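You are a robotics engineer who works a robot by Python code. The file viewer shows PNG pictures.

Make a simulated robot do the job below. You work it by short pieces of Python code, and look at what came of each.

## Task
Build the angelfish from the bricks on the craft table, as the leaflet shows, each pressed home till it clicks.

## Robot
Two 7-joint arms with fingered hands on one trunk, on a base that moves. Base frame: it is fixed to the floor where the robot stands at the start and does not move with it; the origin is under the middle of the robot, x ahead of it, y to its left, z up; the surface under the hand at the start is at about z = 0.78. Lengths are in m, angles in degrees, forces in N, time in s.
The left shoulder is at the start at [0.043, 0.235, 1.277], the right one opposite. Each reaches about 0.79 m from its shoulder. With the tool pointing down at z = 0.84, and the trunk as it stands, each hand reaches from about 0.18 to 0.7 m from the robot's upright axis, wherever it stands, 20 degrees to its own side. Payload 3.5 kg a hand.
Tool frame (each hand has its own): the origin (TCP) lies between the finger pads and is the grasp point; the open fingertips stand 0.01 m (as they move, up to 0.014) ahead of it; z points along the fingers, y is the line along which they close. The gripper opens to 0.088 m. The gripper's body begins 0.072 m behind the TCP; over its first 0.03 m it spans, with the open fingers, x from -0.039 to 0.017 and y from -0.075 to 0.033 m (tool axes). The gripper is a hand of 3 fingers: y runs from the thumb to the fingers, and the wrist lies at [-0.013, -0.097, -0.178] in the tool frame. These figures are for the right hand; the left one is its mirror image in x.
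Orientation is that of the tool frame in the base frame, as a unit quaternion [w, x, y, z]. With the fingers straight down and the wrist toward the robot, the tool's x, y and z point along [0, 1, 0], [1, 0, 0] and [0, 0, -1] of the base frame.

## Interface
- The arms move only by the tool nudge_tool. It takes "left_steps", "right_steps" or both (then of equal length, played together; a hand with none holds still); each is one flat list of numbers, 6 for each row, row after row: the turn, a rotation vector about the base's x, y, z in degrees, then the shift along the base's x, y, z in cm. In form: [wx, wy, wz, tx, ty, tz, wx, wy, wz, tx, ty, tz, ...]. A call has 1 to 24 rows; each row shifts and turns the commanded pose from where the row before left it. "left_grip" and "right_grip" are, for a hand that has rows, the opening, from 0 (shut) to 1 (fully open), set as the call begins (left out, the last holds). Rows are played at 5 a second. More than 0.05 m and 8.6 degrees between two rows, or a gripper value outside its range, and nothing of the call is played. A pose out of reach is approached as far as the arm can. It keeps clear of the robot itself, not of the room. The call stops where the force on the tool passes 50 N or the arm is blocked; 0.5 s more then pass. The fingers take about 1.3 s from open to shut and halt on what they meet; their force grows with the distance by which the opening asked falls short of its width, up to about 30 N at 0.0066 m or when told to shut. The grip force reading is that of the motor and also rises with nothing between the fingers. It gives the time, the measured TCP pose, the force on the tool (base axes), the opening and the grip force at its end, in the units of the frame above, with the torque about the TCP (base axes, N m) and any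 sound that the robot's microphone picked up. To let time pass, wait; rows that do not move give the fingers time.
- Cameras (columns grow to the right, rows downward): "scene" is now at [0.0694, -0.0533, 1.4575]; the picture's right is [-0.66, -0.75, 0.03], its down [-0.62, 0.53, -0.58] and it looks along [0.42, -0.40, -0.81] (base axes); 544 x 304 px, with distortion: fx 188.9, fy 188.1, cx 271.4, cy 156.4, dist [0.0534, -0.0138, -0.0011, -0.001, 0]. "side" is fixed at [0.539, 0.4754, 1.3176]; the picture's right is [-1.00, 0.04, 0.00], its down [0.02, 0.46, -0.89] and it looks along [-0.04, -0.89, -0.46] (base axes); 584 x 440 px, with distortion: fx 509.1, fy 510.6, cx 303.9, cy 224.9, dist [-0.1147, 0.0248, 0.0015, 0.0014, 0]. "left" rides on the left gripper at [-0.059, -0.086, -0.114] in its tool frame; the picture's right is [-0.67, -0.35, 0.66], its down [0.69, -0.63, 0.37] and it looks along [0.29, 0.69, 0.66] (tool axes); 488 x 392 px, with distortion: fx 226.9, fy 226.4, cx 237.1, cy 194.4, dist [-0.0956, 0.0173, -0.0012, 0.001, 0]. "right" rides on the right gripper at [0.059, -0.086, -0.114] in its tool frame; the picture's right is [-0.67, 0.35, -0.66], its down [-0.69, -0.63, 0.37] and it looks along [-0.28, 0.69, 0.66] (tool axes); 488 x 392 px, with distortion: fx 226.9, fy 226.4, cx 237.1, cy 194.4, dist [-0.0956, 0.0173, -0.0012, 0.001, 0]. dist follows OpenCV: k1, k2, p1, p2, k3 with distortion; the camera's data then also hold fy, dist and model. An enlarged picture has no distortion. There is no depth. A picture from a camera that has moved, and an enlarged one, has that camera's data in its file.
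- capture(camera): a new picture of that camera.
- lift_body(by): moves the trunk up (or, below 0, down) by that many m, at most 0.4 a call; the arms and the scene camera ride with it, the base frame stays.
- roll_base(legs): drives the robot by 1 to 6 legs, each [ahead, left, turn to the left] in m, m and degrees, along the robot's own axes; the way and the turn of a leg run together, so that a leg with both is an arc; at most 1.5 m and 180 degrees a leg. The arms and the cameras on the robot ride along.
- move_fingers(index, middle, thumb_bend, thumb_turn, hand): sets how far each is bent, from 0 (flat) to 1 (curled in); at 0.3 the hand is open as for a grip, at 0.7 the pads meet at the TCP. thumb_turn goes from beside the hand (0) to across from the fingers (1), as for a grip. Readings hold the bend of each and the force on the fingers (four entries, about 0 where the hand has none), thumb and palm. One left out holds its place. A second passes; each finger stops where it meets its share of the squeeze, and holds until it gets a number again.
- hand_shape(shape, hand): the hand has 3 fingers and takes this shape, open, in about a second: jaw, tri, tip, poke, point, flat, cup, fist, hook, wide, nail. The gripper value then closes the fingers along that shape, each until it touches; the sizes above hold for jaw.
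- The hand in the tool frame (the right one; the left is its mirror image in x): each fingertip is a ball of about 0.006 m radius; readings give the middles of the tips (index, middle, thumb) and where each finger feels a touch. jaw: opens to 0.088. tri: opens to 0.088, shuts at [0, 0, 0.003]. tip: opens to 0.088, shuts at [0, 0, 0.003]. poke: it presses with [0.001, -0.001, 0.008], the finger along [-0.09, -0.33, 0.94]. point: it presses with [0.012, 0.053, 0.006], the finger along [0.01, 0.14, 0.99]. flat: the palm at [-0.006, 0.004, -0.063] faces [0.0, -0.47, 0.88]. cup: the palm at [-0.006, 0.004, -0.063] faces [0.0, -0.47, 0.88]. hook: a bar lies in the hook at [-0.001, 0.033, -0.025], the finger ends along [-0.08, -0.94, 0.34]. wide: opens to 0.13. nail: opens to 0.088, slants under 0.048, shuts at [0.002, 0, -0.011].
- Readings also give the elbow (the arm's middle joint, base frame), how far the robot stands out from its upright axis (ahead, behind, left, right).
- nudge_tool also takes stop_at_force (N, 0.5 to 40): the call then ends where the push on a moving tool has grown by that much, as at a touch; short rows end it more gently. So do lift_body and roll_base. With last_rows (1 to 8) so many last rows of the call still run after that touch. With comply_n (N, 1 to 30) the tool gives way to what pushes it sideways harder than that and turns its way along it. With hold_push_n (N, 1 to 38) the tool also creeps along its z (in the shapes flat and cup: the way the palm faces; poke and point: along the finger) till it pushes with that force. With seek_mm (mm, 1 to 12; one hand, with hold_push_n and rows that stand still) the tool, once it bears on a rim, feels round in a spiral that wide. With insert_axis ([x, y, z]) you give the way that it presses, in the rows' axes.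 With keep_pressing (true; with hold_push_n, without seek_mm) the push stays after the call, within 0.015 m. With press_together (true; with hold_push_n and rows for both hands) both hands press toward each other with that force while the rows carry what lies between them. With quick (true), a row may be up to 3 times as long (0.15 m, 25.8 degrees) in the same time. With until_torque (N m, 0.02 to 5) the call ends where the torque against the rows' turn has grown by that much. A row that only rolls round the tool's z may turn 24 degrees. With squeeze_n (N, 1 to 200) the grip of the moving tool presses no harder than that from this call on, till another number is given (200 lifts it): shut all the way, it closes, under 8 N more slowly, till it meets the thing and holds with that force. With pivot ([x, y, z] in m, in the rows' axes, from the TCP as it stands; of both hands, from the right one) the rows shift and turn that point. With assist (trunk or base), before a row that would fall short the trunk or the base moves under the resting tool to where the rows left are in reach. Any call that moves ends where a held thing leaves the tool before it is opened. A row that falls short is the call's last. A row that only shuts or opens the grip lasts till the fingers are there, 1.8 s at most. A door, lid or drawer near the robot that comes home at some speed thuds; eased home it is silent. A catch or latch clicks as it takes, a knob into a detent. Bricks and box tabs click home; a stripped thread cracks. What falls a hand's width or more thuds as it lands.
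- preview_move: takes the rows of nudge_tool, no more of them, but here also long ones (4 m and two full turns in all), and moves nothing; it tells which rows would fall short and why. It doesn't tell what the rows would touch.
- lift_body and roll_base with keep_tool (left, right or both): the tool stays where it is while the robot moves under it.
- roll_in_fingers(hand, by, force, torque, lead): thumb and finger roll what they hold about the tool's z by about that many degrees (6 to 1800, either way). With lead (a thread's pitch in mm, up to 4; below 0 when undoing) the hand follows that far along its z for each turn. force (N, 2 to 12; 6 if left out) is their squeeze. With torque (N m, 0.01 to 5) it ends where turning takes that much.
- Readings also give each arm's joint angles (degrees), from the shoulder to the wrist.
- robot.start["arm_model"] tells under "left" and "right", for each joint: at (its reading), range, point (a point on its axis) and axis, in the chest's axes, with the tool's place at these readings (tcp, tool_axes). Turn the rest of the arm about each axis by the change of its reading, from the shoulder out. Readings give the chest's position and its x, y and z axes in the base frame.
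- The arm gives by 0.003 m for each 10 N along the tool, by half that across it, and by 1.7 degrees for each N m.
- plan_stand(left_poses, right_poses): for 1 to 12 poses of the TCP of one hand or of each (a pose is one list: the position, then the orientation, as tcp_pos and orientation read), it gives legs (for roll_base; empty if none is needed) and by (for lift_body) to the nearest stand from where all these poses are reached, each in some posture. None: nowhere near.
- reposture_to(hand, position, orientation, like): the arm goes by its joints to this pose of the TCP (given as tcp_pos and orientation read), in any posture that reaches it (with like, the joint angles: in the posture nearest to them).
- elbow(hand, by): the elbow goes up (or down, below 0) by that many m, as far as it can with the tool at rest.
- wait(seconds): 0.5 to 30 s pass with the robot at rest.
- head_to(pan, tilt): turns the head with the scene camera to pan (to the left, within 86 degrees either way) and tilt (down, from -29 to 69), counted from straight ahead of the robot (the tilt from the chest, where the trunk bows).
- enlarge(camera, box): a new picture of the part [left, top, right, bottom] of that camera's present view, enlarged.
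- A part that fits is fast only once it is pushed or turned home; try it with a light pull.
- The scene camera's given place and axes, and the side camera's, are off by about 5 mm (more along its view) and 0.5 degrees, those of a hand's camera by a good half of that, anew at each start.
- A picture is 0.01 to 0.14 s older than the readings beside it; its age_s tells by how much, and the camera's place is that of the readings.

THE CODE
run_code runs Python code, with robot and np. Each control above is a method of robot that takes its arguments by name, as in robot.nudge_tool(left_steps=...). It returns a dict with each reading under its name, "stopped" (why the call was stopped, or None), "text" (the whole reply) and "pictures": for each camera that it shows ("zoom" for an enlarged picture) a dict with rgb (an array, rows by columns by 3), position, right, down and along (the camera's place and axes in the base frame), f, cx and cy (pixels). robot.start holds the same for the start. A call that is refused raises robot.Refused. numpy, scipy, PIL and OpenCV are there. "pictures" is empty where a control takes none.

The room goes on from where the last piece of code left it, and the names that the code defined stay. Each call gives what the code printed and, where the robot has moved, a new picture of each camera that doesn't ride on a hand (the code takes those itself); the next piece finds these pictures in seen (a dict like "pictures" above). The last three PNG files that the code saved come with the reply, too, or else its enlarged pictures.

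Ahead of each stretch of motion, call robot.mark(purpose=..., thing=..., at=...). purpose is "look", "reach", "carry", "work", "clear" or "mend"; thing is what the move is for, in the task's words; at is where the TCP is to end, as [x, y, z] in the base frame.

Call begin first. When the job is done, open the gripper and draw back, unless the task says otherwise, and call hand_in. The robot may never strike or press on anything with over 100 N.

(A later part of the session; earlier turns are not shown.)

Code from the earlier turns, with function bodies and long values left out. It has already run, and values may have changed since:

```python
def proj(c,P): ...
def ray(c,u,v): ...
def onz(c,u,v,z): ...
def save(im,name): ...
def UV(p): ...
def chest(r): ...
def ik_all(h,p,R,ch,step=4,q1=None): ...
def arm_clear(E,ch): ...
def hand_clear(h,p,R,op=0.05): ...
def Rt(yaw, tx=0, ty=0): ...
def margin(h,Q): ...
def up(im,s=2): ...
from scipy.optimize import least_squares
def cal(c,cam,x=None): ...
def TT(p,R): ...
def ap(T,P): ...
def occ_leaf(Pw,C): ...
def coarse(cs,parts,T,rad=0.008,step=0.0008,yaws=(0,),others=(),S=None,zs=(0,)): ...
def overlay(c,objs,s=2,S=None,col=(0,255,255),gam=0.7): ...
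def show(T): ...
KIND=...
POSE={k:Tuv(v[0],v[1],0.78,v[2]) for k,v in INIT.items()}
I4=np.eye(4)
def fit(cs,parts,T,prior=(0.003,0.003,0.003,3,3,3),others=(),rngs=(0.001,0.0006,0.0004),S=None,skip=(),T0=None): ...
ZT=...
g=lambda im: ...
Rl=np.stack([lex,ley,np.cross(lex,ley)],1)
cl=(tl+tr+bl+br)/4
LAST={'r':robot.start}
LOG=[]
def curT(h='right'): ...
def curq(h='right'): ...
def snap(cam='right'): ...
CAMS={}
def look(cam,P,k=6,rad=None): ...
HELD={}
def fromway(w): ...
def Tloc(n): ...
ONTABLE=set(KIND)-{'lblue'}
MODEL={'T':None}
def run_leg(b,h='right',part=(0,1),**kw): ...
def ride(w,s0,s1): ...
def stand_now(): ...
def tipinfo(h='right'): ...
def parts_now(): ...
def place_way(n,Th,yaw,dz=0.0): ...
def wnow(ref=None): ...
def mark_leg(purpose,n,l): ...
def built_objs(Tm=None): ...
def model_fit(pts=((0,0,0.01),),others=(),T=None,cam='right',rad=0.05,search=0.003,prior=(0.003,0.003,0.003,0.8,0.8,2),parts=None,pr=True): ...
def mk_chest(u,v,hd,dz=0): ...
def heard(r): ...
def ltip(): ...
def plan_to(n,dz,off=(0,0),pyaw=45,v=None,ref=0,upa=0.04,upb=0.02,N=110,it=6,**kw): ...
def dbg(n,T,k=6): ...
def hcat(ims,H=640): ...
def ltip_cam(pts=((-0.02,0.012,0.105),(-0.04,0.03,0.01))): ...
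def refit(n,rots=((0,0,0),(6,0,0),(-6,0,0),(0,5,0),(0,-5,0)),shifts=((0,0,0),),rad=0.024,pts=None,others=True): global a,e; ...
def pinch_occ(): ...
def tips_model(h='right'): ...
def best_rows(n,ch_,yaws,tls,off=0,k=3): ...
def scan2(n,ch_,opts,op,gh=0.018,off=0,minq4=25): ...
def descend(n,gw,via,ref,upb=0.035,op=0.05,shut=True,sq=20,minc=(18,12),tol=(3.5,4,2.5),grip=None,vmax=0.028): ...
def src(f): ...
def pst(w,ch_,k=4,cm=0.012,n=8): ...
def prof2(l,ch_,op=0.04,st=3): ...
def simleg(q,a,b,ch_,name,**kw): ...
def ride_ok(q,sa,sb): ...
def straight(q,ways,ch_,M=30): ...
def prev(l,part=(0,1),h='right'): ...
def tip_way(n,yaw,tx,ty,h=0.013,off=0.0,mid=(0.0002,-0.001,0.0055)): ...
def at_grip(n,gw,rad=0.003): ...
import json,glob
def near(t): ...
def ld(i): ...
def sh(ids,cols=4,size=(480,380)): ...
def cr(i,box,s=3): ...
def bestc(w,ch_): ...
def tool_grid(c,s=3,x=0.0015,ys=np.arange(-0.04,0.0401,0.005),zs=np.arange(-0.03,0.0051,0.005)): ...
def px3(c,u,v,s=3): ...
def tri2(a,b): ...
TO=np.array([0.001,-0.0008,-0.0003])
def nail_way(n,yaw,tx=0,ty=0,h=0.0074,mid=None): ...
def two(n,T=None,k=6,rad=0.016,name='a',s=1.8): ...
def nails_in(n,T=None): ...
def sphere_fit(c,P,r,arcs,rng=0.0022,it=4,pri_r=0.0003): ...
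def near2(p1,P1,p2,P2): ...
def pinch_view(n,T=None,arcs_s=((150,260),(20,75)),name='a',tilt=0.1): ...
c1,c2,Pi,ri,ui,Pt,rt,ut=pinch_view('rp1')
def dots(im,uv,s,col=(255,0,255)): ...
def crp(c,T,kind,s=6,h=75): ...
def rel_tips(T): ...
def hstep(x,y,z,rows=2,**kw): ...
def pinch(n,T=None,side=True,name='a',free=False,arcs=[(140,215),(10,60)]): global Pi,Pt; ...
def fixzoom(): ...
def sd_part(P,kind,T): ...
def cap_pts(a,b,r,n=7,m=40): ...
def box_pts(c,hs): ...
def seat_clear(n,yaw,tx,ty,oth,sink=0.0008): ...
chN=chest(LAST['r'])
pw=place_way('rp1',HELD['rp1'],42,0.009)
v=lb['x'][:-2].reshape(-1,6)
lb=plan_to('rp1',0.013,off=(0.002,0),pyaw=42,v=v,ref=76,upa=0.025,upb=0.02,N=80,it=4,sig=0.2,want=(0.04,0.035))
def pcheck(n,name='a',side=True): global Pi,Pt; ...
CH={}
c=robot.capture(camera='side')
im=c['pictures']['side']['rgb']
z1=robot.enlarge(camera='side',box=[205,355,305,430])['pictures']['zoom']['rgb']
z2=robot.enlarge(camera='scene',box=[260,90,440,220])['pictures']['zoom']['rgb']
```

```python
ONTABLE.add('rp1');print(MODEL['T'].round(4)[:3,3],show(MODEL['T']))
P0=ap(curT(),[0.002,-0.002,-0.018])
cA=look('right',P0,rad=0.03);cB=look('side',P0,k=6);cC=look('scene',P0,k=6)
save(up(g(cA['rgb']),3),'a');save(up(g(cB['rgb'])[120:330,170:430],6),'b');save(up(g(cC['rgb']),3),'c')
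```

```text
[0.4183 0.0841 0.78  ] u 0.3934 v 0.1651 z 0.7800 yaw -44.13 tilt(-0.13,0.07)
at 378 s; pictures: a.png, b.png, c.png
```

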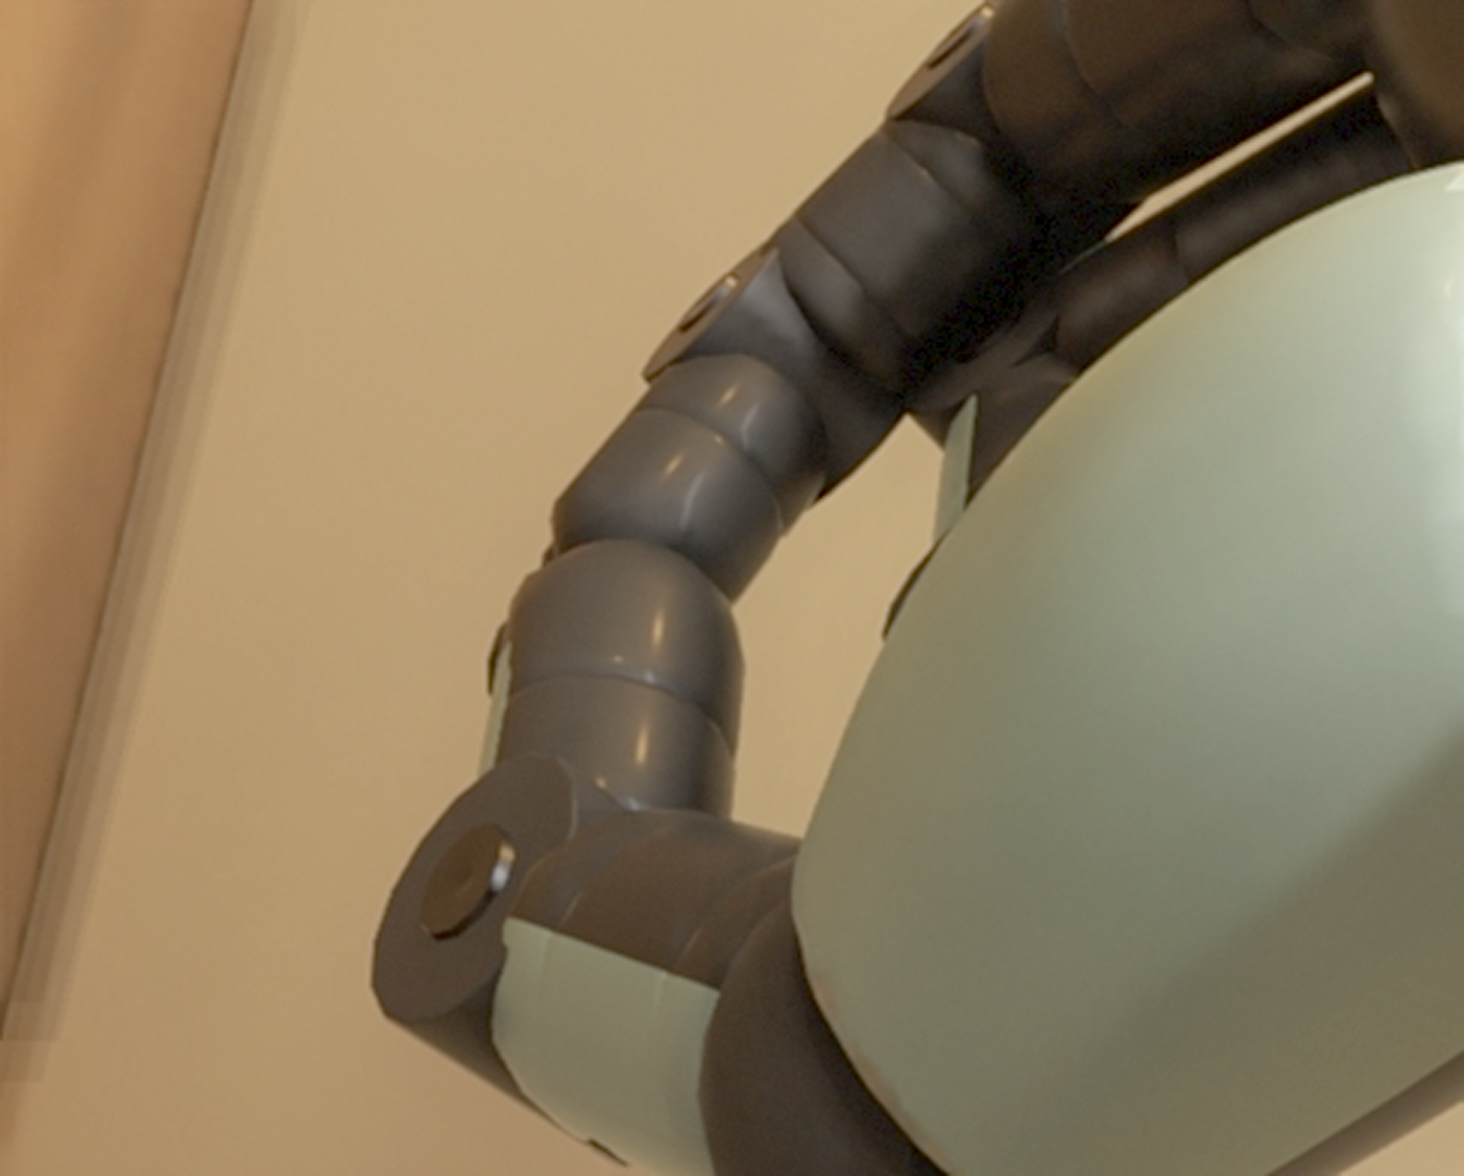

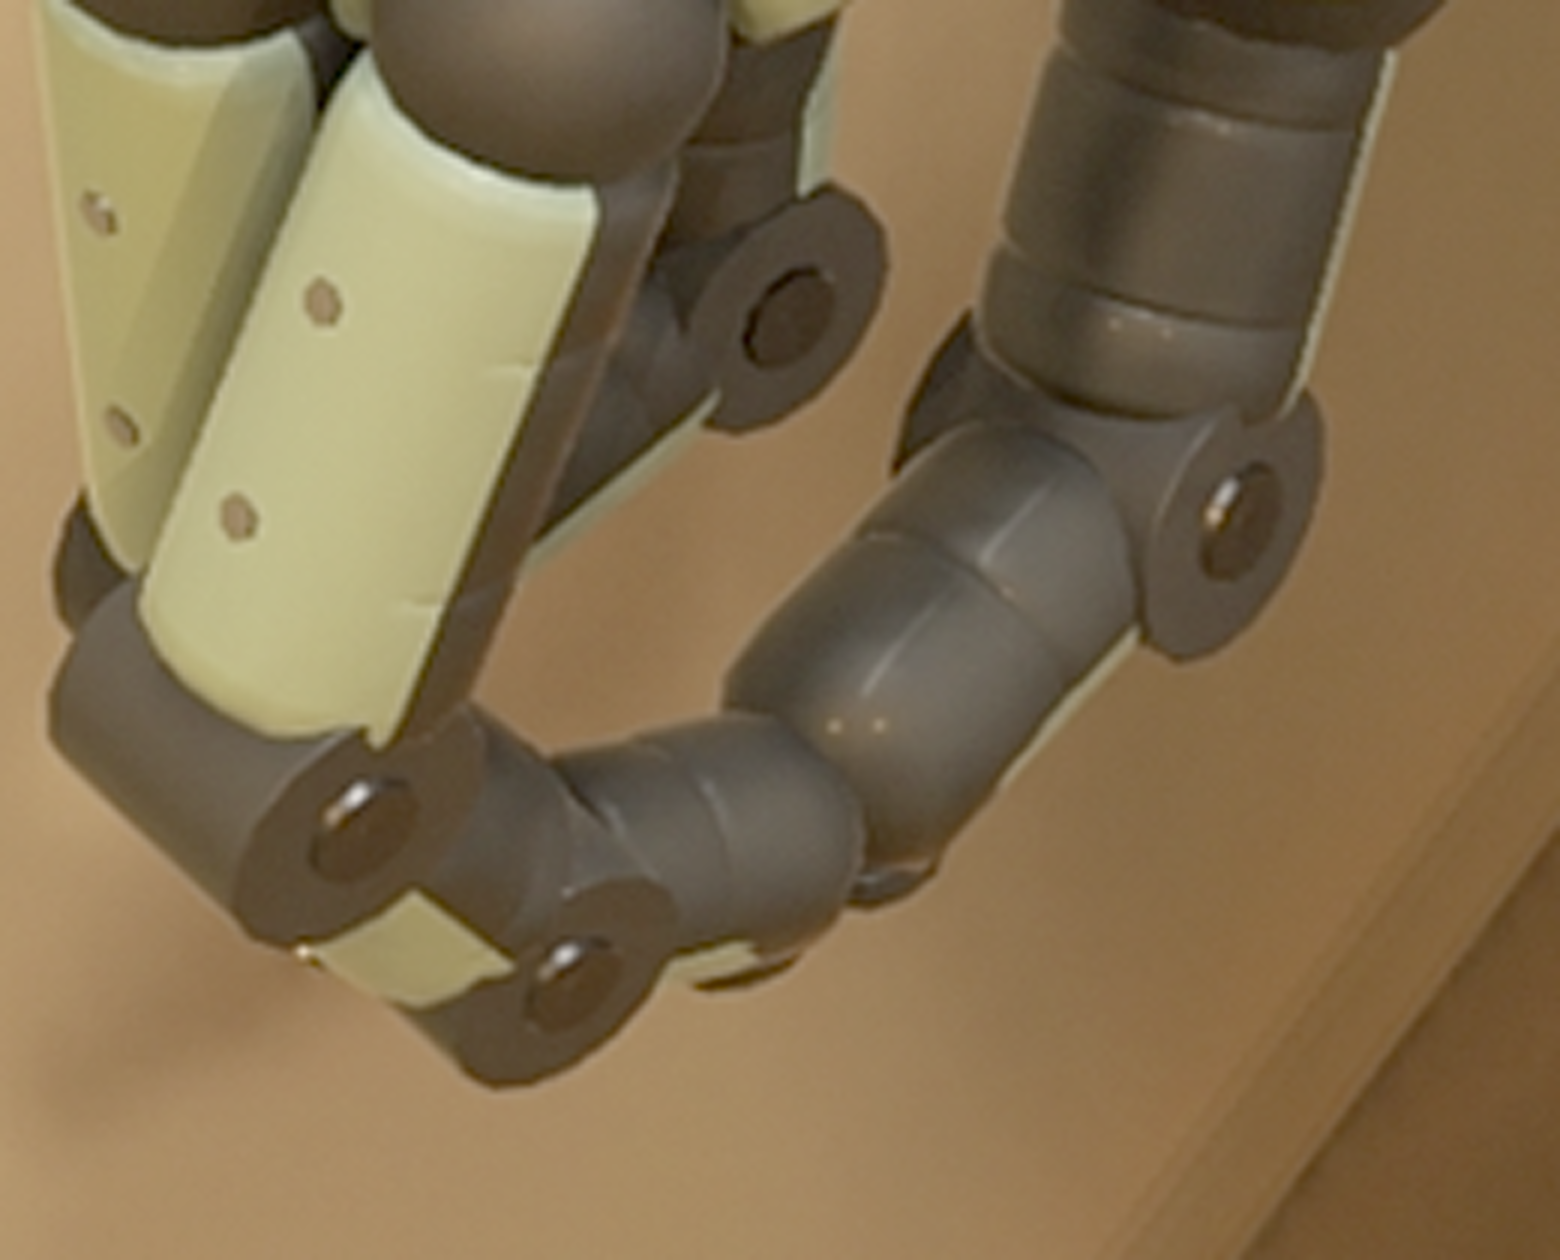

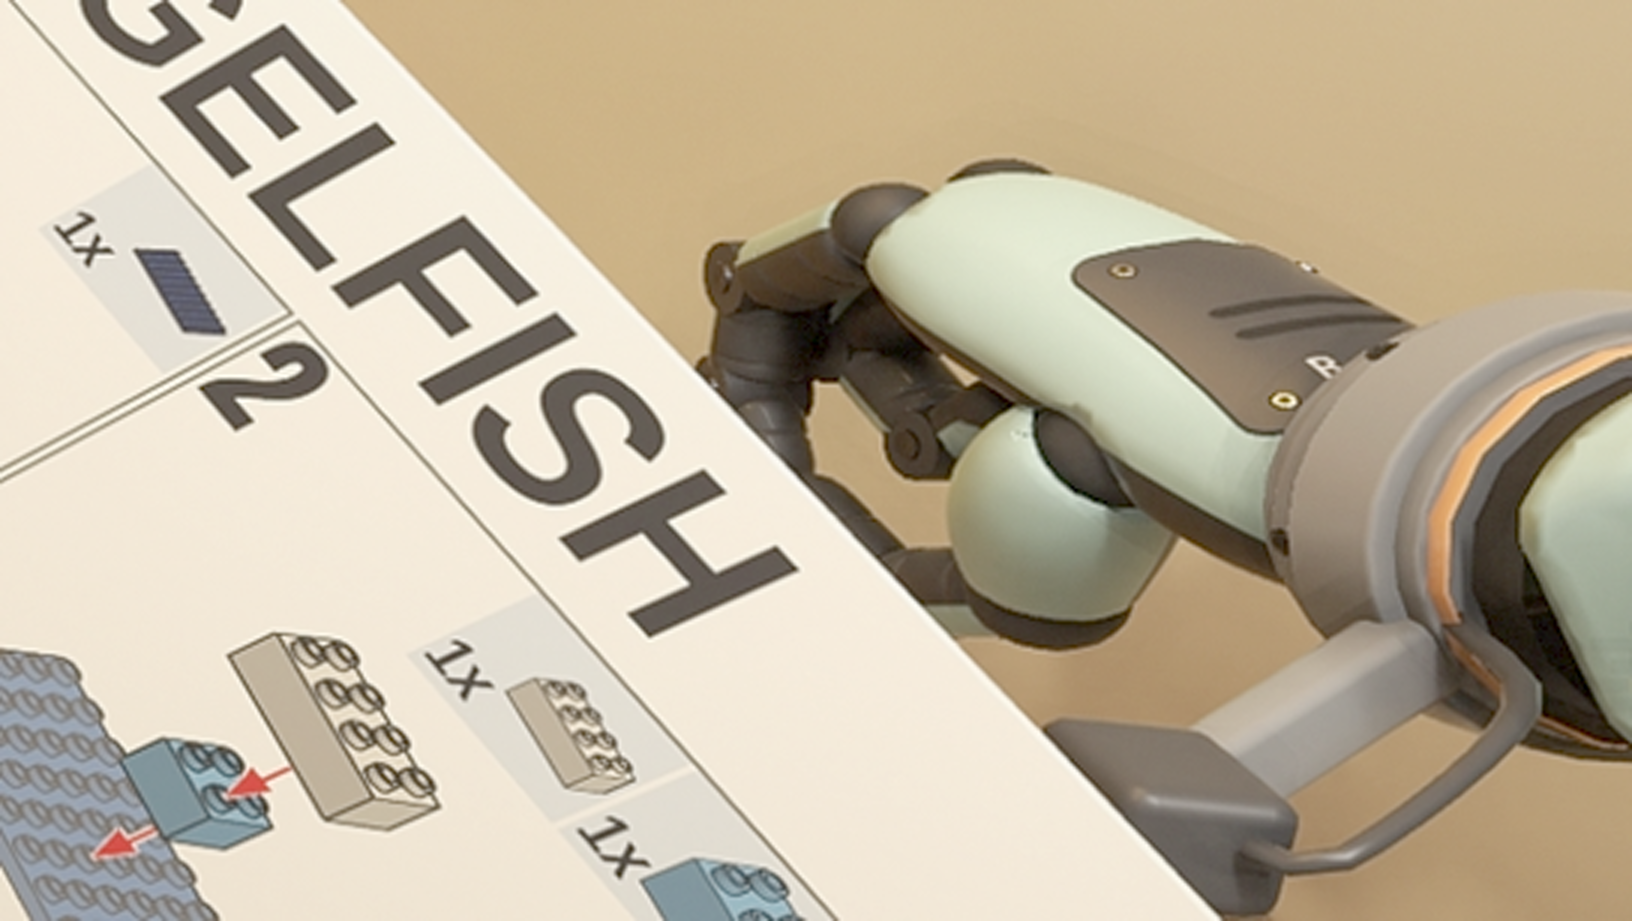

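```python
Tt=curT();Ti=np.linalg.inv(Tt)
def rA(u,v): d=np.array(ray(cA,(u+.5)/3-.5,(v+.5)/3-.5)).ravel();return d/np.linalg.norm(d)
def rB(u,v): d=np.array(ray(cB,(u+.5)/6-.5+170,(v+.5)/6-.5+120)).ravel();return d/np.linalg.norm(d)
t=np.array(LAST['r']['right_fingertips']);Pt_,rt_,_,_=sphere_fit(cA,ap(Tt,t[2]+TO),0.0063,[(200,365)])
# side camera shift so that the thumb ball agrees
db=rB(858,730);off_=Pt_-(cB['position']+db*((Pt_-cB['position'])@db));pB=cB['position']+off_;print('side shift',UV(off_)*1000)
def tr(a,b):
    A,m=near2(cA['position'],cA['position']+rA(*a),pB,pB+rB(*b));return ap(Ti,A)*1000,round(m*1000,2)
ip,m1=tr((462,882),(1243,522));dip,m2=tr((705,303),(575,985));pip,m3=tr((950,40),(365,828));ib,m4=tr((655,535),(762,828));tb=ap(Ti,Pt_)*1000
print('thumb ball',tb.round(1),'IP button',ip.round(1),m1);print('index ball',ib.round(1),m4,'DIP',dip.round(1),m2,'PIP',pip.round(1),m3)
def disc(cen,rays,r0):
    def f(x):
        n_=np.array([1,x[0],x[1]]);n_/=np.linalg.norm(n_);c_=cen/1000+x[3:6]/1000-n_*0.0007;out=[]
        for p,d in rays:
            p=ap(Ti,p);d=Ti[:3,:3]@d;q=p+d*((c_-p)@n_)/(d@n_);out.append((np.linalg.norm(q-c_)*1000-x[2]))
        return np.r_[out,x[3:6]*0.3]
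    s=least_squares(f,[0,0,r0,0,0,0.]);n_=np.array([1,*s.x[:2]]);return (n_/np.linalg.norm(n_)).round(3),s.x[2:].round(2),np.abs(s.fun).max().round(2)
A_=lambda L:[(cA['position'],rA(*p)) for p in L];B_=lambda L:[(pB,rB(*p)) for p in L]
print('thumb IP',disc(ip,A_([(372,975),(380,905),(420,825),(470,780),(520,755),(565,765),(578,800),(395,1012),(430,1018),(470,1000)])+B_([(1310,390),(1324,440),(1310,530),(1270,610),(1225,650),(1180,661),(1145,630),(1145,560),(1175,485)]),6.8))
print('index PIP',disc(pip,B_([(232,905),(245,835),(290,770),(345,735),(290,948),(350,935),(480,760),(470,715)]),6.5))
print('index DIP',disc(dip,B_([(455,1060),(500,1088),(560,1075),(620,1030),(675,930),(670,895),(630,880),(580,888)])+A_([(645,378),(660,340),(700,292),(745,255)]),5.8))
```

```text
side shift [-0.0896 -0.8438  1.2556]
thumb ball [  3.3  -6.4 -12.1] IP button [  7.9 -25.6 -17. ] 0.14
index ball [  4.7   1.6 -12.1] 0.74 DIP [  8.9  16.5 -12.6] 0.11 PIP [ 10.2  30.3 -28.2] 0.49
thumb IP (array([ 0.988, -0.142, -0.053]), array([ 6.9 ,  0.46,  0.04, -0.09]), np.float64(0.54))
index PIP (array([0.983, 0.14 , 0.122]), array([ 6.41, -0.14,  0.15,  0.01]), np.float64(0.26))
index DIP (array([0.989, 0.096, 0.112]), array([5.73, 0.31, 0.09, 0.28]), np.float64(0.44))
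at 378 s; pictures: none, as the robot has not moved
```

```python
for i in (1057,1058,1064,1065):
    j=json.load(open('pics/%d_zoom.json'%i));print(i,j['along'],j['f'],j.get('cx'),j.get('cy'))
a0=CAMS[('right',263.5)]['rgb'];a1=CAMS[('right',264.5)]['rgb'];b0=CAMS[('right',374.6)]['rgb'];b1=CAMS[('right',376.6)]['rgb']
def cmp_(x,y,box=(190,170,310,320)):
    x=x[box[1]:box[3],box[0]:box[2]];y=y[box[1]:box[3],box[0]:box[2]];d=np.clip(128+3*(x.astype(int)-y),0,255).astype(np.uint8);return np.hstack([up(g(x),4),up(g(y),4),up(d,4)])
save(np.vstack([cmp_(a0,a1),cmp_(b0,b1)]),'a')
for d in LOG:
    if 373<d['time_s']<379: print(d['time_s'],d['right_bend'],d['right_fingertips'],d.get('right_touch'),d['right_gripper_width'])
print(LOG[-2]['text'])
```

```text
1057 [0.7519, -0.0266, -0.6587] 1213.8 261.2 12.7
1058 [0.7519, -0.0266, -0.6587] 893.2 281.4 49.3
1064 [0.7518, -0.0265, -0.6588] 1212.2 277.5 7.5
1065 [0.7518, -0.0265, -0.6588] 902.7 283.9 49.9
373.7 [0.74, 0.95, 0.5, 1.0] [[0.003, 0.0088, -0.0109], [-0.0069, -0.0033, -0.042], [0.002, -0.0089, -0.0112]] [[0.0018, 0.0052, -0.0063], None, [0.002, -0.0043, -0.0062]] 0.0052
374.6 [0.74, 1.0, 0.51, 1.0] [[0.003, 0.0088, -0.0109], [-0.0074, -0.0032, -0.0483], [0.0018, -0.0089, -0.0109]] [[0.0021, 0.0048, -0.0049], None, [0.0019, -0.0037, -0.0058]] 0.0037
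376.6 [0.74, 1.0, 0.51, 1.0] [[0.003, 0.0088, -0.0109], [-0.0065, -0.0017, -0.0491], [0.0018, -0.0089, -0.0109]] [[0.0018, 0.006, -0.0053], None, [0.0015, -0.0039, -0.005]] 0.0037
378.4 [0.76, 1.0, 0.55, 1.0] [[0.0027, 0.0049, -0.01], [-0.0065, -0.0017, -0.0491], [0.0022, -0.0054, -0.0121]] [[0.0018, 0.006, -0.0053], None, [0.0015, -0.0039, -0.005]] 0.0001
time_s: 376.6
left_tcp_pos: [-0.1027, 0.2389, 0.9784]
left_orientation: [-0.002, 0.719, 0.695, -0.002]
left_force: [-0.4, 0.3, 0.5]
left_mean force: [-0.03, 0.02, 0.23]
left_ft_torque: [0.05, -0.01, 0.05]
left_gripper_width: 0.0
left_grip_force: 0.0
left_shape: poke
left_bend: [0.71, 0.93, 1.0, 1.0]
left_finger forces: [0.0, 0.1, 0.1, 0.0, 0.0, 0.0]
left_fingertips: [[-0.0018, -0.0002, 0.003], [0.0075, -0.003, -0.0398], [-0.0048, -0.0033, -0.0338]]
left_joint angles: [-27.6, 81.8, 8.4, 124.5, 113.4, -54.6, -28.6]
left_elbow: [-0.4245, 0.0959, 1.229]
right_tcp_pos: [0.735, -0.3606, 0.7884]
right_orientation: [0.109, 0.224, 0.969, 0.005]
right_force: [0.0, -0.5, 0.4]
right_mean force: [0.12, 0.01, -0.11]
right_ft_torque: [0.02, 0.02, 0.0]
right_gripper_width: 0.0037
right_grip_force: 5.8
right_shape: nail
right_bend: [0.74, 1.0, 0.51, 1.0]
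right_finger forces: [5.0, 0.1, 0.1, 0.0, 5.3, 0.1]
right_fingertips: [[0.003, 0.0088, -0.0109], [-0.0065, -0.0017, -0.0491], [0.0018, -0.0089, -0.0109]]
right_touch: [[0.0018, 0.006, -0.0053], -, [0.0015, -0.0039, -0.005]]
right_joint angles: [14.7, 79.9, -79.7, 55.7, 39.5, 31.3, 26.8]
right_elbow: [0.4981, -0.4496, 1.1901]
trunk travel left (down, up): [-0.339, 0.116]
robot x, y, heading: [0.0225, -0.1954, 54.6]
stands out: [0.321, 0.25, 0.605, 0.726]
chest position: [0.013, -0.2124, 1.2668]
chest axes: [[0.5807, 0.8133, -0.036], [-0.8138, 0.5811, 0.0005], [0.0213, 0.0291, 0.9994]]
head pan, tilt: [5.1, 55.1]
stops so far: 1
at 378 s; pictures: a.png
```

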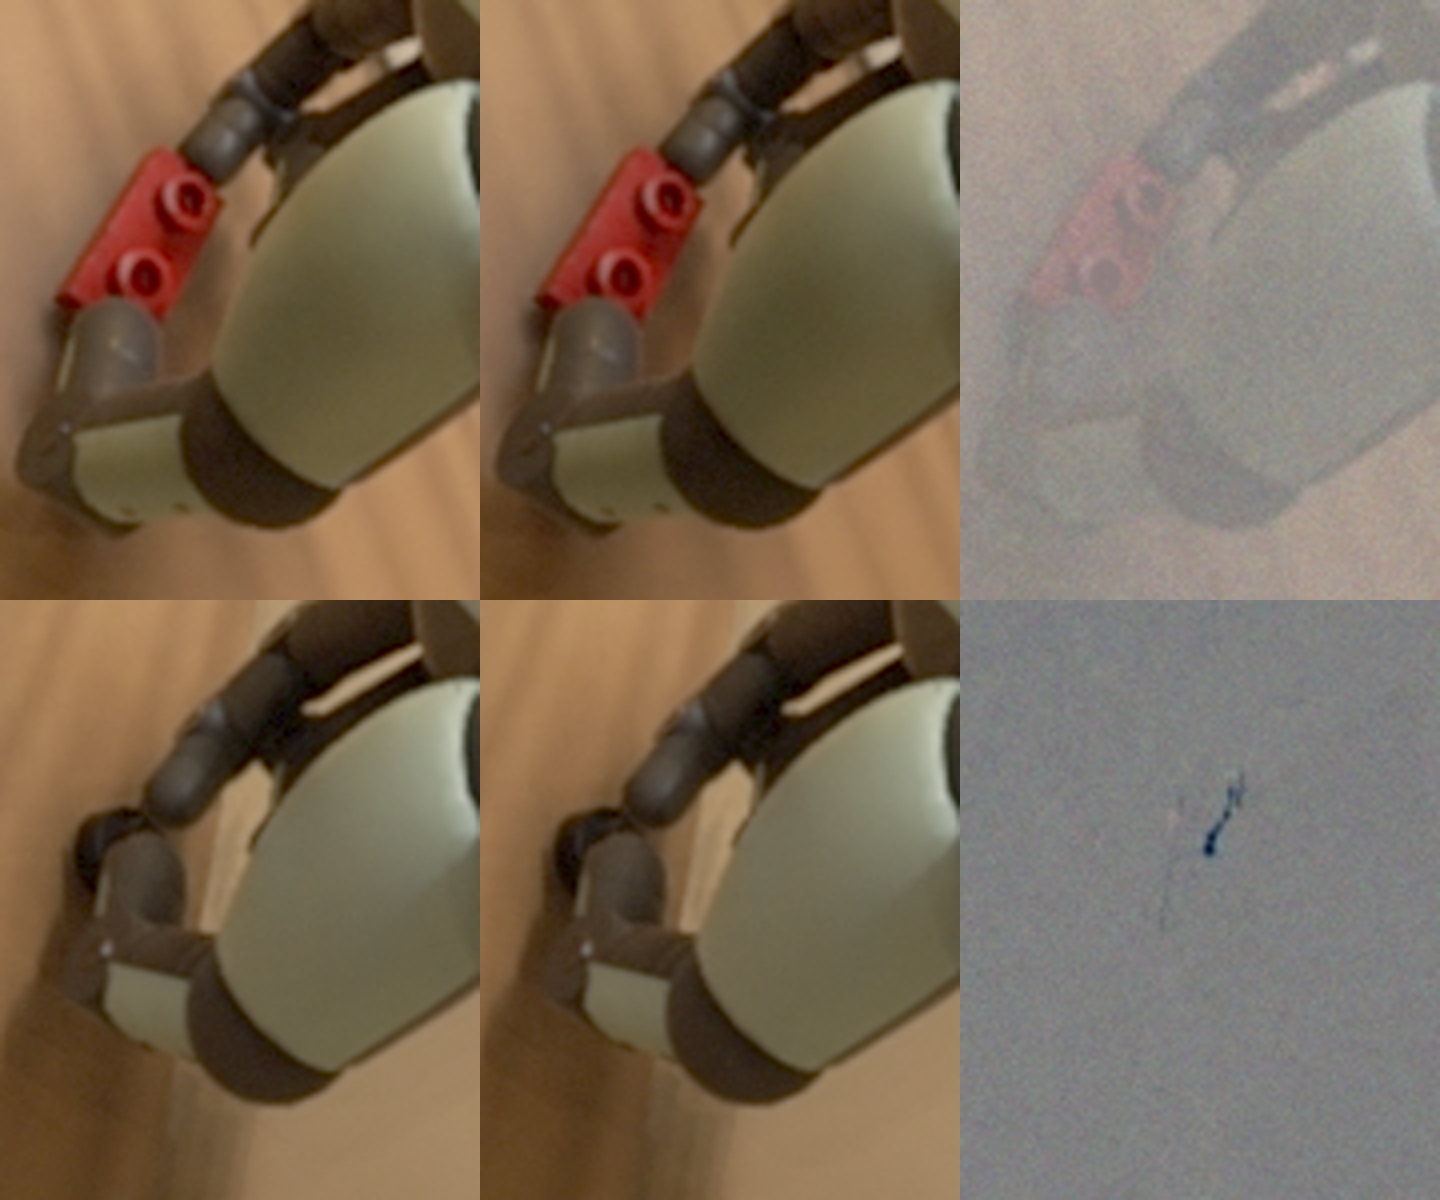

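```python
c0s=cal(snap('side'),'side')
Pg=onz(c0s,254.5,400,ZT+0.0025);print(UV(Pg))
T=TT(Pg,POSE['rp1'][:3,:3]);c2=look('side',Pg+[0,0,0.005],k=6);c2['S']=np.array([[0,0,5,0.001]])
_ol=occ_leaf
def occ_leaf(Pw,C): return np.zeros(len(Pw),bool)
T,s_=coarse([c2],[(KIND['rp1'],I4)],T,rad=0.008,step=0.0005);T,i2=fit([c2],[(KIND['rp1'],I4)],T,prior=(0.004,0.004,0.0003,1,1,0.1),rngs=(0.001,0.0007,0.0005));print(show(T),i2)
occ_leaf=_ol
zz=robot.enlarge(camera='side',box=[205,355,305,430])['pictures']['zoom'];zc=cal(zz,'side')
for (u,v,z) in ((21,438,0.002),(22,455,0),(1160,612,0.002),(1160,626,0),(500,515,0.002),(500,528,0)):
    print((u,v),[UV(onz(zc,(u+.5)/2-.5,(v+.5)/2-.5,ZT+zz_)).round(4) for zz_ in ((0,) if z==0 else (0.002,0.003))])
print(UV(cl),UV(Rl[:,0]),UV(Rl[:,1]),UV(Rl[:,2]))
POSE['rp1']=T;save(overlay(c2,[(KIND['rp1'],T)],2.5),'a')
```

```text
[0.5741 0.0772 0.7819]
u 0.5744 v 0.0763 z 0.7819 yaw 0.90 tilt(-0.05,0.24) {'n': 67, 'nvis': 68, 'med_mm': 0.091, 'sd': array([0.15, 0.33, 0.3 , 0.83, 0.8 , 0.1 ])}
(21, 438) [array([0.6463, 0.0741, 0.7814]), array([0.6459, 0.075 , 0.7824])]
(22, 455) [array([0.6461, 0.0749, 0.7794])]
(1160, 612) [array([0.5027, 0.0792, 0.7814]), array([0.5026, 0.0801, 0.7824])]
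(1160, 626) [array([0.5027, 0.0795, 0.7794])]
(500, 515) [array([0.5846, 0.0769, 0.7814]), array([0.5843, 0.0778, 0.7824])]
(500, 528) [array([0.5847, 0.0771, 0.7794])]
[ 0.5221 -0.1321  0.9152] [-0.0329 -0.9995 -0.0027] [-0.5009  0.0188 -0.8653] [ 0.8649 -0.0271 -0.5012]
at 378 s; pictures: a.png
```

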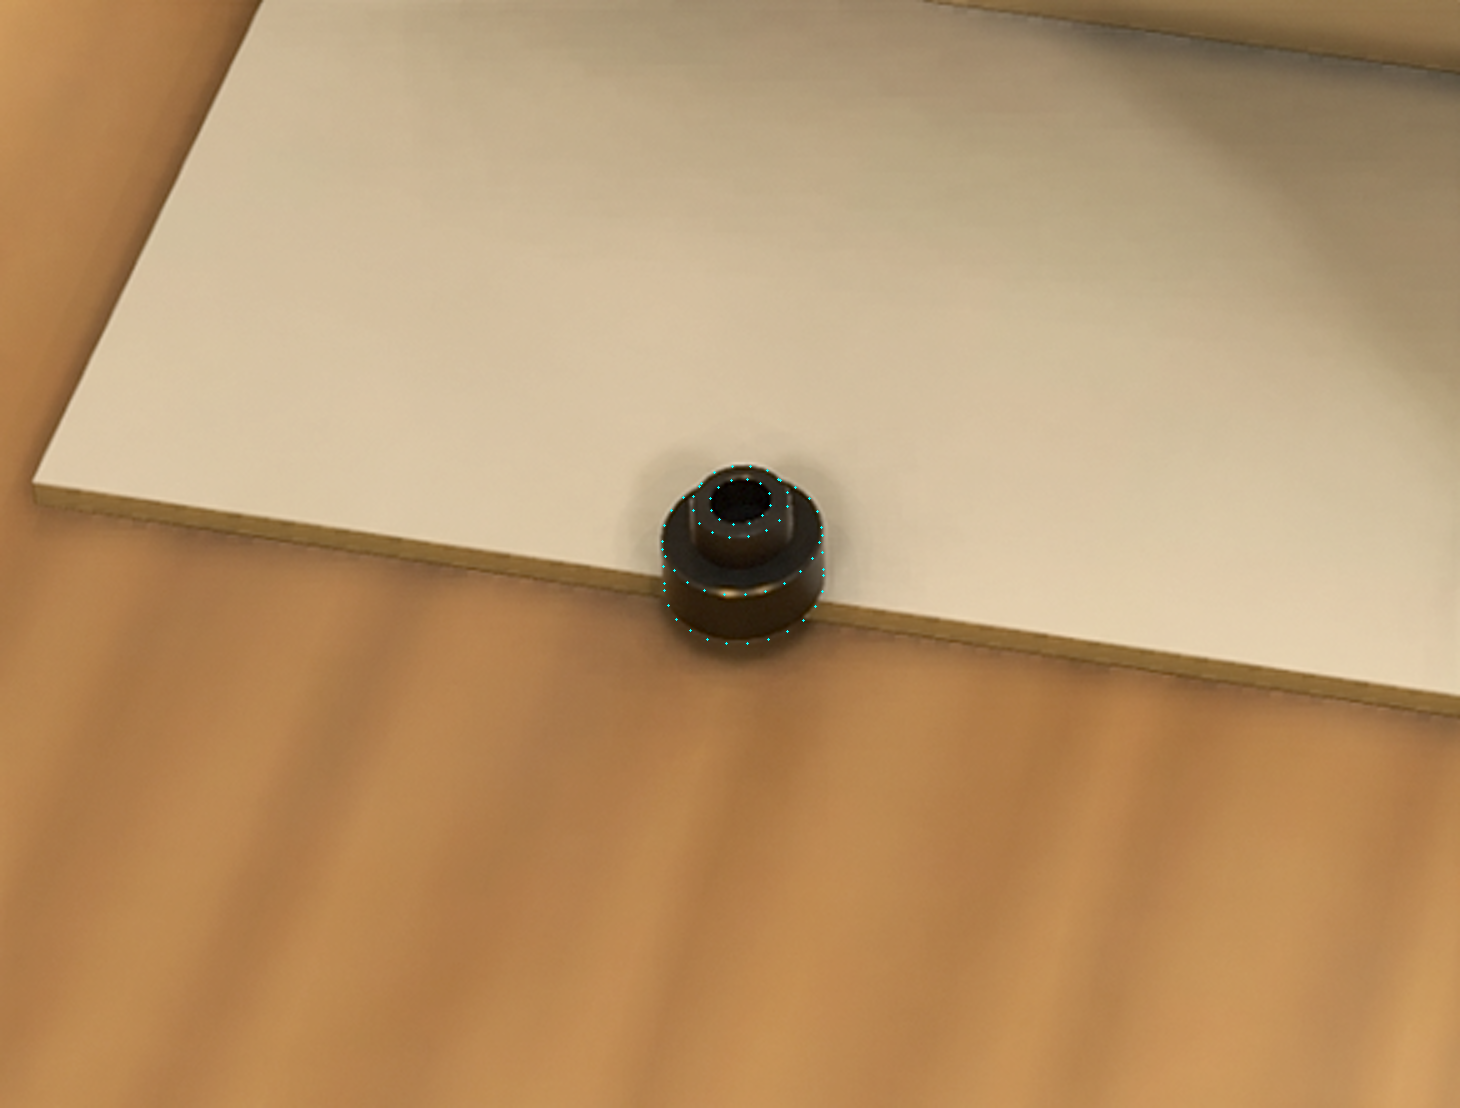

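```python
JM=np.array([-0.0012,-0.0012,0.0027])   # plate axis point at ball height, jaw, tool frame
def jaw_way(n,yaw,tx=0,ty=0,h=0.006,mid=None):
    R=Rt(yaw,tx,ty);c=POSE[n][:3,3]+[0,0,h];return np.r_[UV(c-R@np.array(JM if mid is None else mid)),yaw,tx,ty]
for st in [tuple(stand_now()[:3])+(0,),(0.05,-0.08,60,0),(0.04,0.02,50,0),(0.02,0.1,30,0)]:
    ch_=mk_chest(*st);print('=====',np.round(st,3))
    for yaw in (215,240,270,300,330):
        w=jaw_way('rp1',yaw,-4,0);hc=hand_clear('right',*fromway(w),op=0.025)
        print(yaw,round(hc[:9].min()*1000),round(hc[9:].min()*1000),pst(w,ch_,k=2,cm=0.02,n=5))
```

```text
===== [ 0.061 -0.186 65.889  0.   ]
215 38 32 unreach
240 41 36 unreach
270 42 25 unreach
300 40 4 [([37, 8, 5, 47, 104, 134, -106], 32), ([43, -5, 43, 48, 77, 116, -106], 38), ([49, -10, 63, 48, 66, 105, -103], 38), ([49, -10, 63, 48, -48, -105, 143], 38), ([55, -12, 79, 48, 57, 97, -99], 38)]
330 40 -23 [([25, -2, 14, 69, -11, -109, 126], 24), ([25, 17, -14, 69, 27, -125, 151], 24), ([31, 30, -37, 69, 143, 127, -102], 24), ([67, 41, -110, 70, -142, 92, -53], 24), ([79, 33, -136, 69, -116, 73, -42], 24)]
===== [ 0.05 -0.08 60.    0.  ]
215 38 32 []
240 41 36 [([61, 3, 104, 37, 46, 120, -73], 23)]
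270 42 25 [([37, -1, 36, 54, 77, 142, -107], 29), ([49, -10, 71, 54, -39, -118, 161], 46), ([55, -11, 85, 54, -55, -109, 156], 50), ([61, -10, 99, 54, 47, 101, -90], 52), ([67, -9, 114, 54, 39, 93, -85], 52)]
300 40 4 [([25, -4, 23, 71, -6, -126, 148], 38), ([25, 26, -23, 71, 122, 150, -108], 20), ([55, 46, -90, 72, -151, 111, -50], 21), ([61, 46, -100, 72, -139, 103, -44], 25), ([67, 44, -112, 71, -128, 95, -39], 31)]
330 40 -23 [([13, 21, -15, 85, 27, -126, 147], 24), ([19, 35, -34, 86, 137, 129, -108], 24), ([67, 49, -114, 87, -149, 90, -45], 24), ([79, 41, -135, 86, -132, 74, -32], 24)]
===== [ 0.04  0.02 50.    0.  ]
215 38 32 []
240 41 36 [([43, 0, 53, 48, 6, -146, -160], 23), ([49, -4, 70, 49, 62, 134, -92], 30), ([61, -5, 101, 49, 47, 114, -82], 40), ([73, 2, 137, 48, 24, 95, -67], 44)]
270 42 25 [([31, -4, 31, 63, 77, 138, -115], 39), ([37, -11, 49, 64, 70, 124, -110], 49), ([43, -15, 63, 64, 65, 114, -107], 52), ([73, -13, 126, 64, 35, 76, -85], 52), ([73, 40, -126, 64, -99, 88, -31], 30)]
300 40 4 [([19, 24, -20, 79, 116, 146, -115], 28), ([49, 49, -83, 80, 92, -116, -160], 21), ([55, 49, -92, 80, -155, 109, -50], 24), ([61, 48, -102, 80, -146, 102, -44], 27), ([67, 47, -113, 80, -136, 94, -39], 32)]
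330 40 -23 [([7, 18, -12, 92, 16, -116, 130], 24), ([13, 35, -31, 92, 39, -122, 151], 24), ([19, 43, -43, 93, 49, -121, 162], 24), ([25, 48, -53, 93, 155, 119, -93], 24), ([79, 43, -137, 93, -143, 74, -30], 24)]
===== [ 0.02  0.1  30.    0.  ]
215 38 32 unreach
240 41 36 unreach
270 42 25 [([43, -5, 24, 42, -8, -123, 162], 48), ([43, 13, -24, 42, 130, 136, -94], 32), ([49, -12, 52, 42, 69, 110, -101], 52), ([67, 24, -106, 43, -128, 104, -55], 33), ([73, -13, 125, 42, 20, 80, -81], 52)]
300 40 4 [([31, 17, -29, 65, 37, -127, 159], 38), ([37, 26, -46, 66, 146, 127, -100], 36), ([73, 31, -118, 66, -134, 89, -51], 38)]
330 40 -23 [([19, 18, -23, 81, 15, -103, 118], 24), ([25, 29, -39, 81, 30, -107, 133], 24), ([31, 35, -51, 82, 152, 107, -106], 24), ([37, 39, -62, 82, 47, -105, 149], 24), ([49, 43, -81, 82, 56, -99, 158], 24)]
at 378 s; pictures: none, as the robot has not moved
```

```python
def fam(w,ch_,h='right',cm=-1):
    Q,E=ik_all(h,*fromway(w),ch_,step=3)
    if not len(Q): return 'unreach'
    c_,s_=arm_clear(E,ch_);m=margin(h,Q);out=[]
    for nm,sel in (('B',(Q[:,4]>60)&(Q[:,5]<0)&(Q[:,6]<0)),('C',(Q[:,4]<0)&(Q[:,5]>0))):
        ok=sel&(m>8)&(s_>0.015)&(Q[:,3]>22)&(Q[:,2]<0)
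        if ok.any():
            k=np.where(ok,np.minimum(c_,0.05)+0.0005*np.minimum(m,25),-1).argmax();out.append((nm,round(c_[k]*1000),Q[k].round().astype(int).tolist()))
    return out
for st in [(0.06,-0.05,66,0),(0.06,0.03,66,0),(0.06,0.10,66,0),(0.05,0.08,55,0),(0.04,0.15,45,0),(0.04,0.25,35,0)]:
    ch_=mk_chest(*st);print('=====',np.round(st,3))
    for yaw,ty in ((215,0),(215,8),(240,0),(270,0)):
        print(yaw,ty,fam(jaw_way('rp1',yaw,-4,ty),ch_))
    print('site',fam(np.r_[0.42,0.152,0.915,205,0,0],ch_))
```

```text
===== [ 0.06 -0.05 66.    0.  ]
215 0 [('B', -28, [46, 59, -83, 57, 148, -100, -122]), ('C', -18, [67, 53, -131, 57, -49, 82, -11])]
215 8 [('B', -23, [55, 55, -100, 56, 153, -96, -120]), ('C', 0, [70, 48, -139, 55, -47, 83, -6])]
240 0 [('B', -6, [64, 54, -117, 62, 152, -89, -144]), ('C', 5, [70, 50, -132, 61, -65, 82, -18])]
270 0 [('B', 37, [76, 46, -138, 72, 142, -74, -160]), ('C', 37, [76, 46, -138, 72, -80, 74, -22])]
site [('B', 60, [43, 63, -58, 100, 137, -99, -71]), ('C', 60, [43, 63, -58, 100, -103, 99, 48])]
===== [ 0.06  0.03 66.    0.  ]
215 0 [('B', -12, [55, 69, -111, 72, 156, -79, -138]), ('C', 2, [67, 63, -135, 71, -48, 71, -10])]
215 8 [('B', 2, [61, 65, -121, 72, 156, -78, -132]), ('C', 12, [67, 61, -133, 72, -57, 73, 1])]
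240 0 [('B', 20, [70, 60, -135, 77, 152, -70, -154]), ('C', 20, [70, 60, -135, 77, -67, 70, -12])]
270 0 [('B', 41, [73, 58, -136, 87, 125, -68, -154]), ('C', 41, [73, 58, -136, 87, -92, 68, -12])]
site [('B', 58, [25, 71, -45, 115, 133, -99, -70]), ('C', 58, [25, 71, -45, 115, -108, 99, 49])]
===== [ 0.06  0.1  66.    0.  ]
215 0 [('B', 4, [55, 75, -120, 79, 155, -70, -147]), ('C', 15, [64, 71, -136, 79, -50, 64, -11])]
215 8 [('B', 25, [64, 69, -134, 80, 156, -66, -142]), ('C', 25, [64, 69, -134, 80, -60, 66, 2])]
240 0 [('B', 32, [67, 69, -136, 85, 142, -63, -155]), ('C', 32, [67, 69, -136, 85, -72, 63, -9])]
270 0 [('B', 49, [70, 66, -138, 96, 113, -63, -151]), ('C', 49, [70, 66, -138, 96, -100, 63, -5])]
site [('B', 51, [1, 71, -24, 124, 131, -106, -69]), ('C', 51, [1, 71, -24, 124, -117, 106, 44])]
===== [ 0.05  0.08 55.    0.  ]
215 0 [('B', -24, [58, 61, -110, 65, 153, -87, -138]), ('C', -4, [70, 54, -137, 64, -52, 77, -15])]
215 8 [('B', -3, [64, 57, -120, 65, 154, -84, -132]), ('C', 8, [70, 53, -134, 65, -61, 79, -4])]
240 0 [('B', 19, [73, 52, -137, 71, 152, -74, -156]), ('C', 19, [73, 52, -137, 71, -70, 75, -18])]
270 0 [('B', 42, [76, 51, -138, 83, 125, -71, -158]), ('C', 42, [76, 51, -138, 83, -94, 71, -17])]
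site [('B', 54, [31, 65, -48, 112, 135, -109, -70]), ('C', 54, [31, 65, -48, 112, -115, 109, 40])]
===== [ 0.04  0.15 45.    0.  ]
215 0 [('B', -21, [61, 55, -113, 58, 153, -92, -142]), ('C', -5, [70, 50, -135, 58, -59, 83, -21])]
215 8 [('B', 4, [67, 51, -125, 60, 155, -87, -138]), ('C', 10, [70, 48, -133, 60, -68, 84, -10])]
240 0 [('B', 21, [73, 49, -135, 67, 147, -79, -159]), ('C', 21, [73, 49, -135, 67, -77, 79, -23])]
270 0 [('B', 44, [76, 49, -136, 81, 120, -73, -161]), ('C', 44, [76, 49, -136, 81, -101, 73, -22])]
site [('B', 75, [31, 62, -47, 111, 138, -120, -70]), ('C', 72, [25, 57, -38, 111, -136, 132, 21])]
===== [ 0.04  0.25 35.    0.  ]
215 0 [('B', -4, [64, 51, -120, 54, 153, -92, -152]), ('C', 7, [70, 47, -137, 53, -63, 85, -29])]
215 8 [('B', 21, [70, 47, -133, 57, 155, -85, -148]), ('C', 21, [70, 47, -133, 57, -74, 85, -17])]
240 0 [('B', 25, [70, 50, -128, 66, 137, -83, -161]), ('C', 31, [73, 48, -135, 66, -83, 78, -29])]
270 0 [('B', 41, [70, 54, -125, 81, 107, -81, -164]), ('C', 49, [76, 49, -137, 81, -108, 72, -26])]
site [('B', 99, [31, 67, -50, 114, 138, -123, -79]), ('C', 98, [25, 62, -41, 113, -137, 134, 10])]
at 378 s; pictures: none, as the robot has not moved
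```

```python
def famA(w,ch_,h='right'):
    Q,E=ik_all(h,*fromway(w),ch_,step=3)
    if not len(Q): return 'unreach'
    c_,s_=arm_clear(E,ch_);m=margin(h,Q);ok=(np.abs(Q[:,4])<110)&(Q[:,5]<0)&(Q[:,6]>0)&(m>8)&(s_>0.015)&(Q[:,3]>22)&(c_>0.02)
    i=np.where(ok)[0];i=i[np.argsort(Q[i,2])];i=i[np.linspace(0,len(i)-1,min(3,len(i))).round().astype(int)] if len(i) else i
    return [(round(c_[k]*1000),Q[k].round().astype(int).tolist(),UV(E[k,1]).round(2).tolist()) for k in i]
for yaw,tx,ty in ((-90,-4,0),(-80,-4,0),(-75,-5,-2),(-70,-6,-2)):
    w=jaw_way('rp1',yaw,tx,ty);print(yaw,(hand_clear('right',*fromway(w),op=0.025)*1000).round())
for st in [tuple(stand_now()[:3])+(0,),(0.06,-0.1,66,0),(0.05,-0.05,55,0),(0.04,0.05,42,0),(0.03,0.15,30,0),(0.03,0.28,15,0)]:
    ch_=mk_chest(*st);print('=====',np.round(st,3))
    for yaw in (-88,-76):
        print(yaw,famA(jaw_way('rp1',yaw,-5,-1),ch_))
```

```text
-90 [ 59.  59.  95.  52.  52.  84.  42.  42.  74.  43.  58.  28.  31.  25.  42. 118.  90. 103.]
-80 [ 60.  58.  93.  54.  51.  80.  45.  40.  69.  46.  53.  26.  25.  18.  37. 115.  86. 100.]
-75 [ 61.  57.  92.  56.  51.  79.  47.  41.  68.  48.  53.  27.  25.  19.  38. 118.  88. 103.]
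-70 [ 62.  57.  91.  58.  51.  78.  50.  42.  65.  49.  51.  26.  23.  18.  38. 117.  87. 103.]
===== [ 0.061 -0.186 65.889  0.   ]
-88 unreach
-76 []
===== [ 0.06 -0.1  66.    0.  ]
-88 [(46, [46, -9, 70, 59, -35, -122, 160], [0.33, 0.04, 1.05]), (54, [58, -10, 96, 59, -64, -104, 151], [0.33, 0.07, 1.08]), (54, [73, -3, 132, 58, -103, -83, 149], [0.35, 0.1, 1.14])]
-76 [(44, [34, -7, 46, 65, -16, -129, 159], [0.33, -0.0, 1.01]), (49, [49, -15, 79, 65, -54, -105, 141], [0.3, 0.05, 1.05]), (49, [73, -9, 129, 65, -105, -75, 136], [0.32, 0.11, 1.14])]
===== [ 0.05 -0.05 55.    0.  ]
-88 [(47, [46, -11, 62, 54, -34, -121, 160], [0.33, 0.04, 1.05]), (54, [58, -14, 91, 54, -66, -103, 150], [0.33, 0.07, 1.08]), (54, [73, -9, 128, 54, -104, -84, 148], [0.35, 0.1, 1.14])]
-76 [(45, [34, -8, 35, 61, -12, -129, 158], [0.33, -0.0, 1.01]), (49, [40, -14, 52, 61, -34, -116, 147], [0.31, 0.03, 1.03]), (49, [73, -15, 124, 61, -106, -75, 135], [0.32, 0.11, 1.13])]
===== [ 0.04  0.05 42.    0.  ]
-88 [(49, [37, -10, 38, 58, -18, -126, 158], [0.32, 0.05, 1.02]), (53, [40, -13, 47, 58, -29, -120, 152], [0.31, 0.07, 1.03])]
-76 [(47, [28, -5, 18, 65, -2, -130, 155], [0.31, 0.01, 1.0])]
===== [ 0.03  0.15 30.    0.  ]
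-88 [(54, [34, -7, 26, 58, -12, -123, 151], [0.3, 0.08, 1.02]), (54, [37, -11, 38, 58, -27, -116, 143], [0.3, 0.1, 1.02]), (54, [40, -14, 47, 58, -38, -110, 139], [0.29, 0.11, 1.03])]
-76 []
===== [ 0.03  0.28 15.    0.  ]
-88 [(54, [34, 8, -5, 53, 16, -124, 153], [0.3, 0.08, 1.02]), (54, [37, -7, 28, 53, -25, -107, 132], [0.29, 0.14, 1.02]), (54, [43, -14, 50, 54, -48, -95, 123], [0.29, 0.18, 1.04])]
-76 [(49, [34, 24, -35, 63, 45, -123, 160], [0.32, 0.02, 1.04]), (49, [31, 19, -24, 62, 32, -123, 153], [0.3, 0.03, 1.02]), (49, [31, -8, 24, 62, -27, -100, 117], [0.26, 0.14, 1.01])]
at 378 s; pictures: none, as the robot has not moved
```

```python
chN=chest(LAST['r']);sN=stand_now()
gq=jaw_way('rp1',265,-4,0)
RES={}
for ye in (120,):
  wo=np.r_[0.56,0.18,1.02,ye,0,0]
  l1=simleg(curq(),wnow(68),wo,chN,'out',vias=[[0.76,0.02,0.95,75,0,-8],[0.69,0.14,1.0,98,0,-3]],upa=0,upb=0,op=0.025,sig=0.6)
  for L_ in [(0.06,-0.03,66,0),(0.06,0.05,66,0),(0.045,0.05,52,0),(0.04,0.16,45,0)]:
    chL=mk_chest(*L_);w1=ride(wo,sN,L_);print('==',L_,w1.round(2),ride_ok(l1['Q'][-1],sN,L_))
    v=[[0.53,0.33,1.0,175,0,0],[0.54,0.27,0.94,230,-2,0],[0.57,0.14,0.85,262,-4,0]]
    l2=simleg(l1['Q'][-1],w1,gq,chL,'in',vias=v,upa=0,upb=0.02,skip=('rp1',),op=0.025,N=100,it=7);RES[L_]=(l1,l2)
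```

```text
out cost 0.41 arm/hand/self/joint/err/viol/len [ 55  25 293  40   0   0  37] qend [ 57  68 -58  80 124 -62 -24]
== (0.06, -0.03, 66, 0) [  0.56   0.34   1.02 120.11   0.     0.  ] (array([95., 69.]), 152)
in cost 3.23 arm/hand/self/joint/err/viol/len [-19  26 239  19   0   0  87] qend [  34   56  -61   75  116 -125 -131]
== (0.06, 0.05, 66, 0) [  0.56   0.42   1.02 120.11   0.     0.  ] (array([95., 69.]), 152)
in cost 3.04 arm/hand/self/joint/err/viol/len [-13  25 229  33   0   0  88] qend [  27   68  -65   89  111 -113 -134]
== (0.045, 0.05, 52, 0) [  0.62   0.29   1.02 106.11   0.     0.  ] (array([95., 69.]), 152)
in cost 2.76 arm/hand/self/joint/err/viol/len [ -7  26 216  22   0   0  94] qend [  39   50  -64   72  110 -128 -137]
== (0.04, 0.16, 45, 0) [ 0.64  0.32  1.02 99.11  0.    0.  ] (array([95., 69.]), 152)
in cost 2.33 arm/hand/self/joint/err/viol/len [  3  26 217  26   0   0  98] qend [  34   56  -63   80  103 -124 -144]
at 378 s; pictures: none, as the robot has not moved
```

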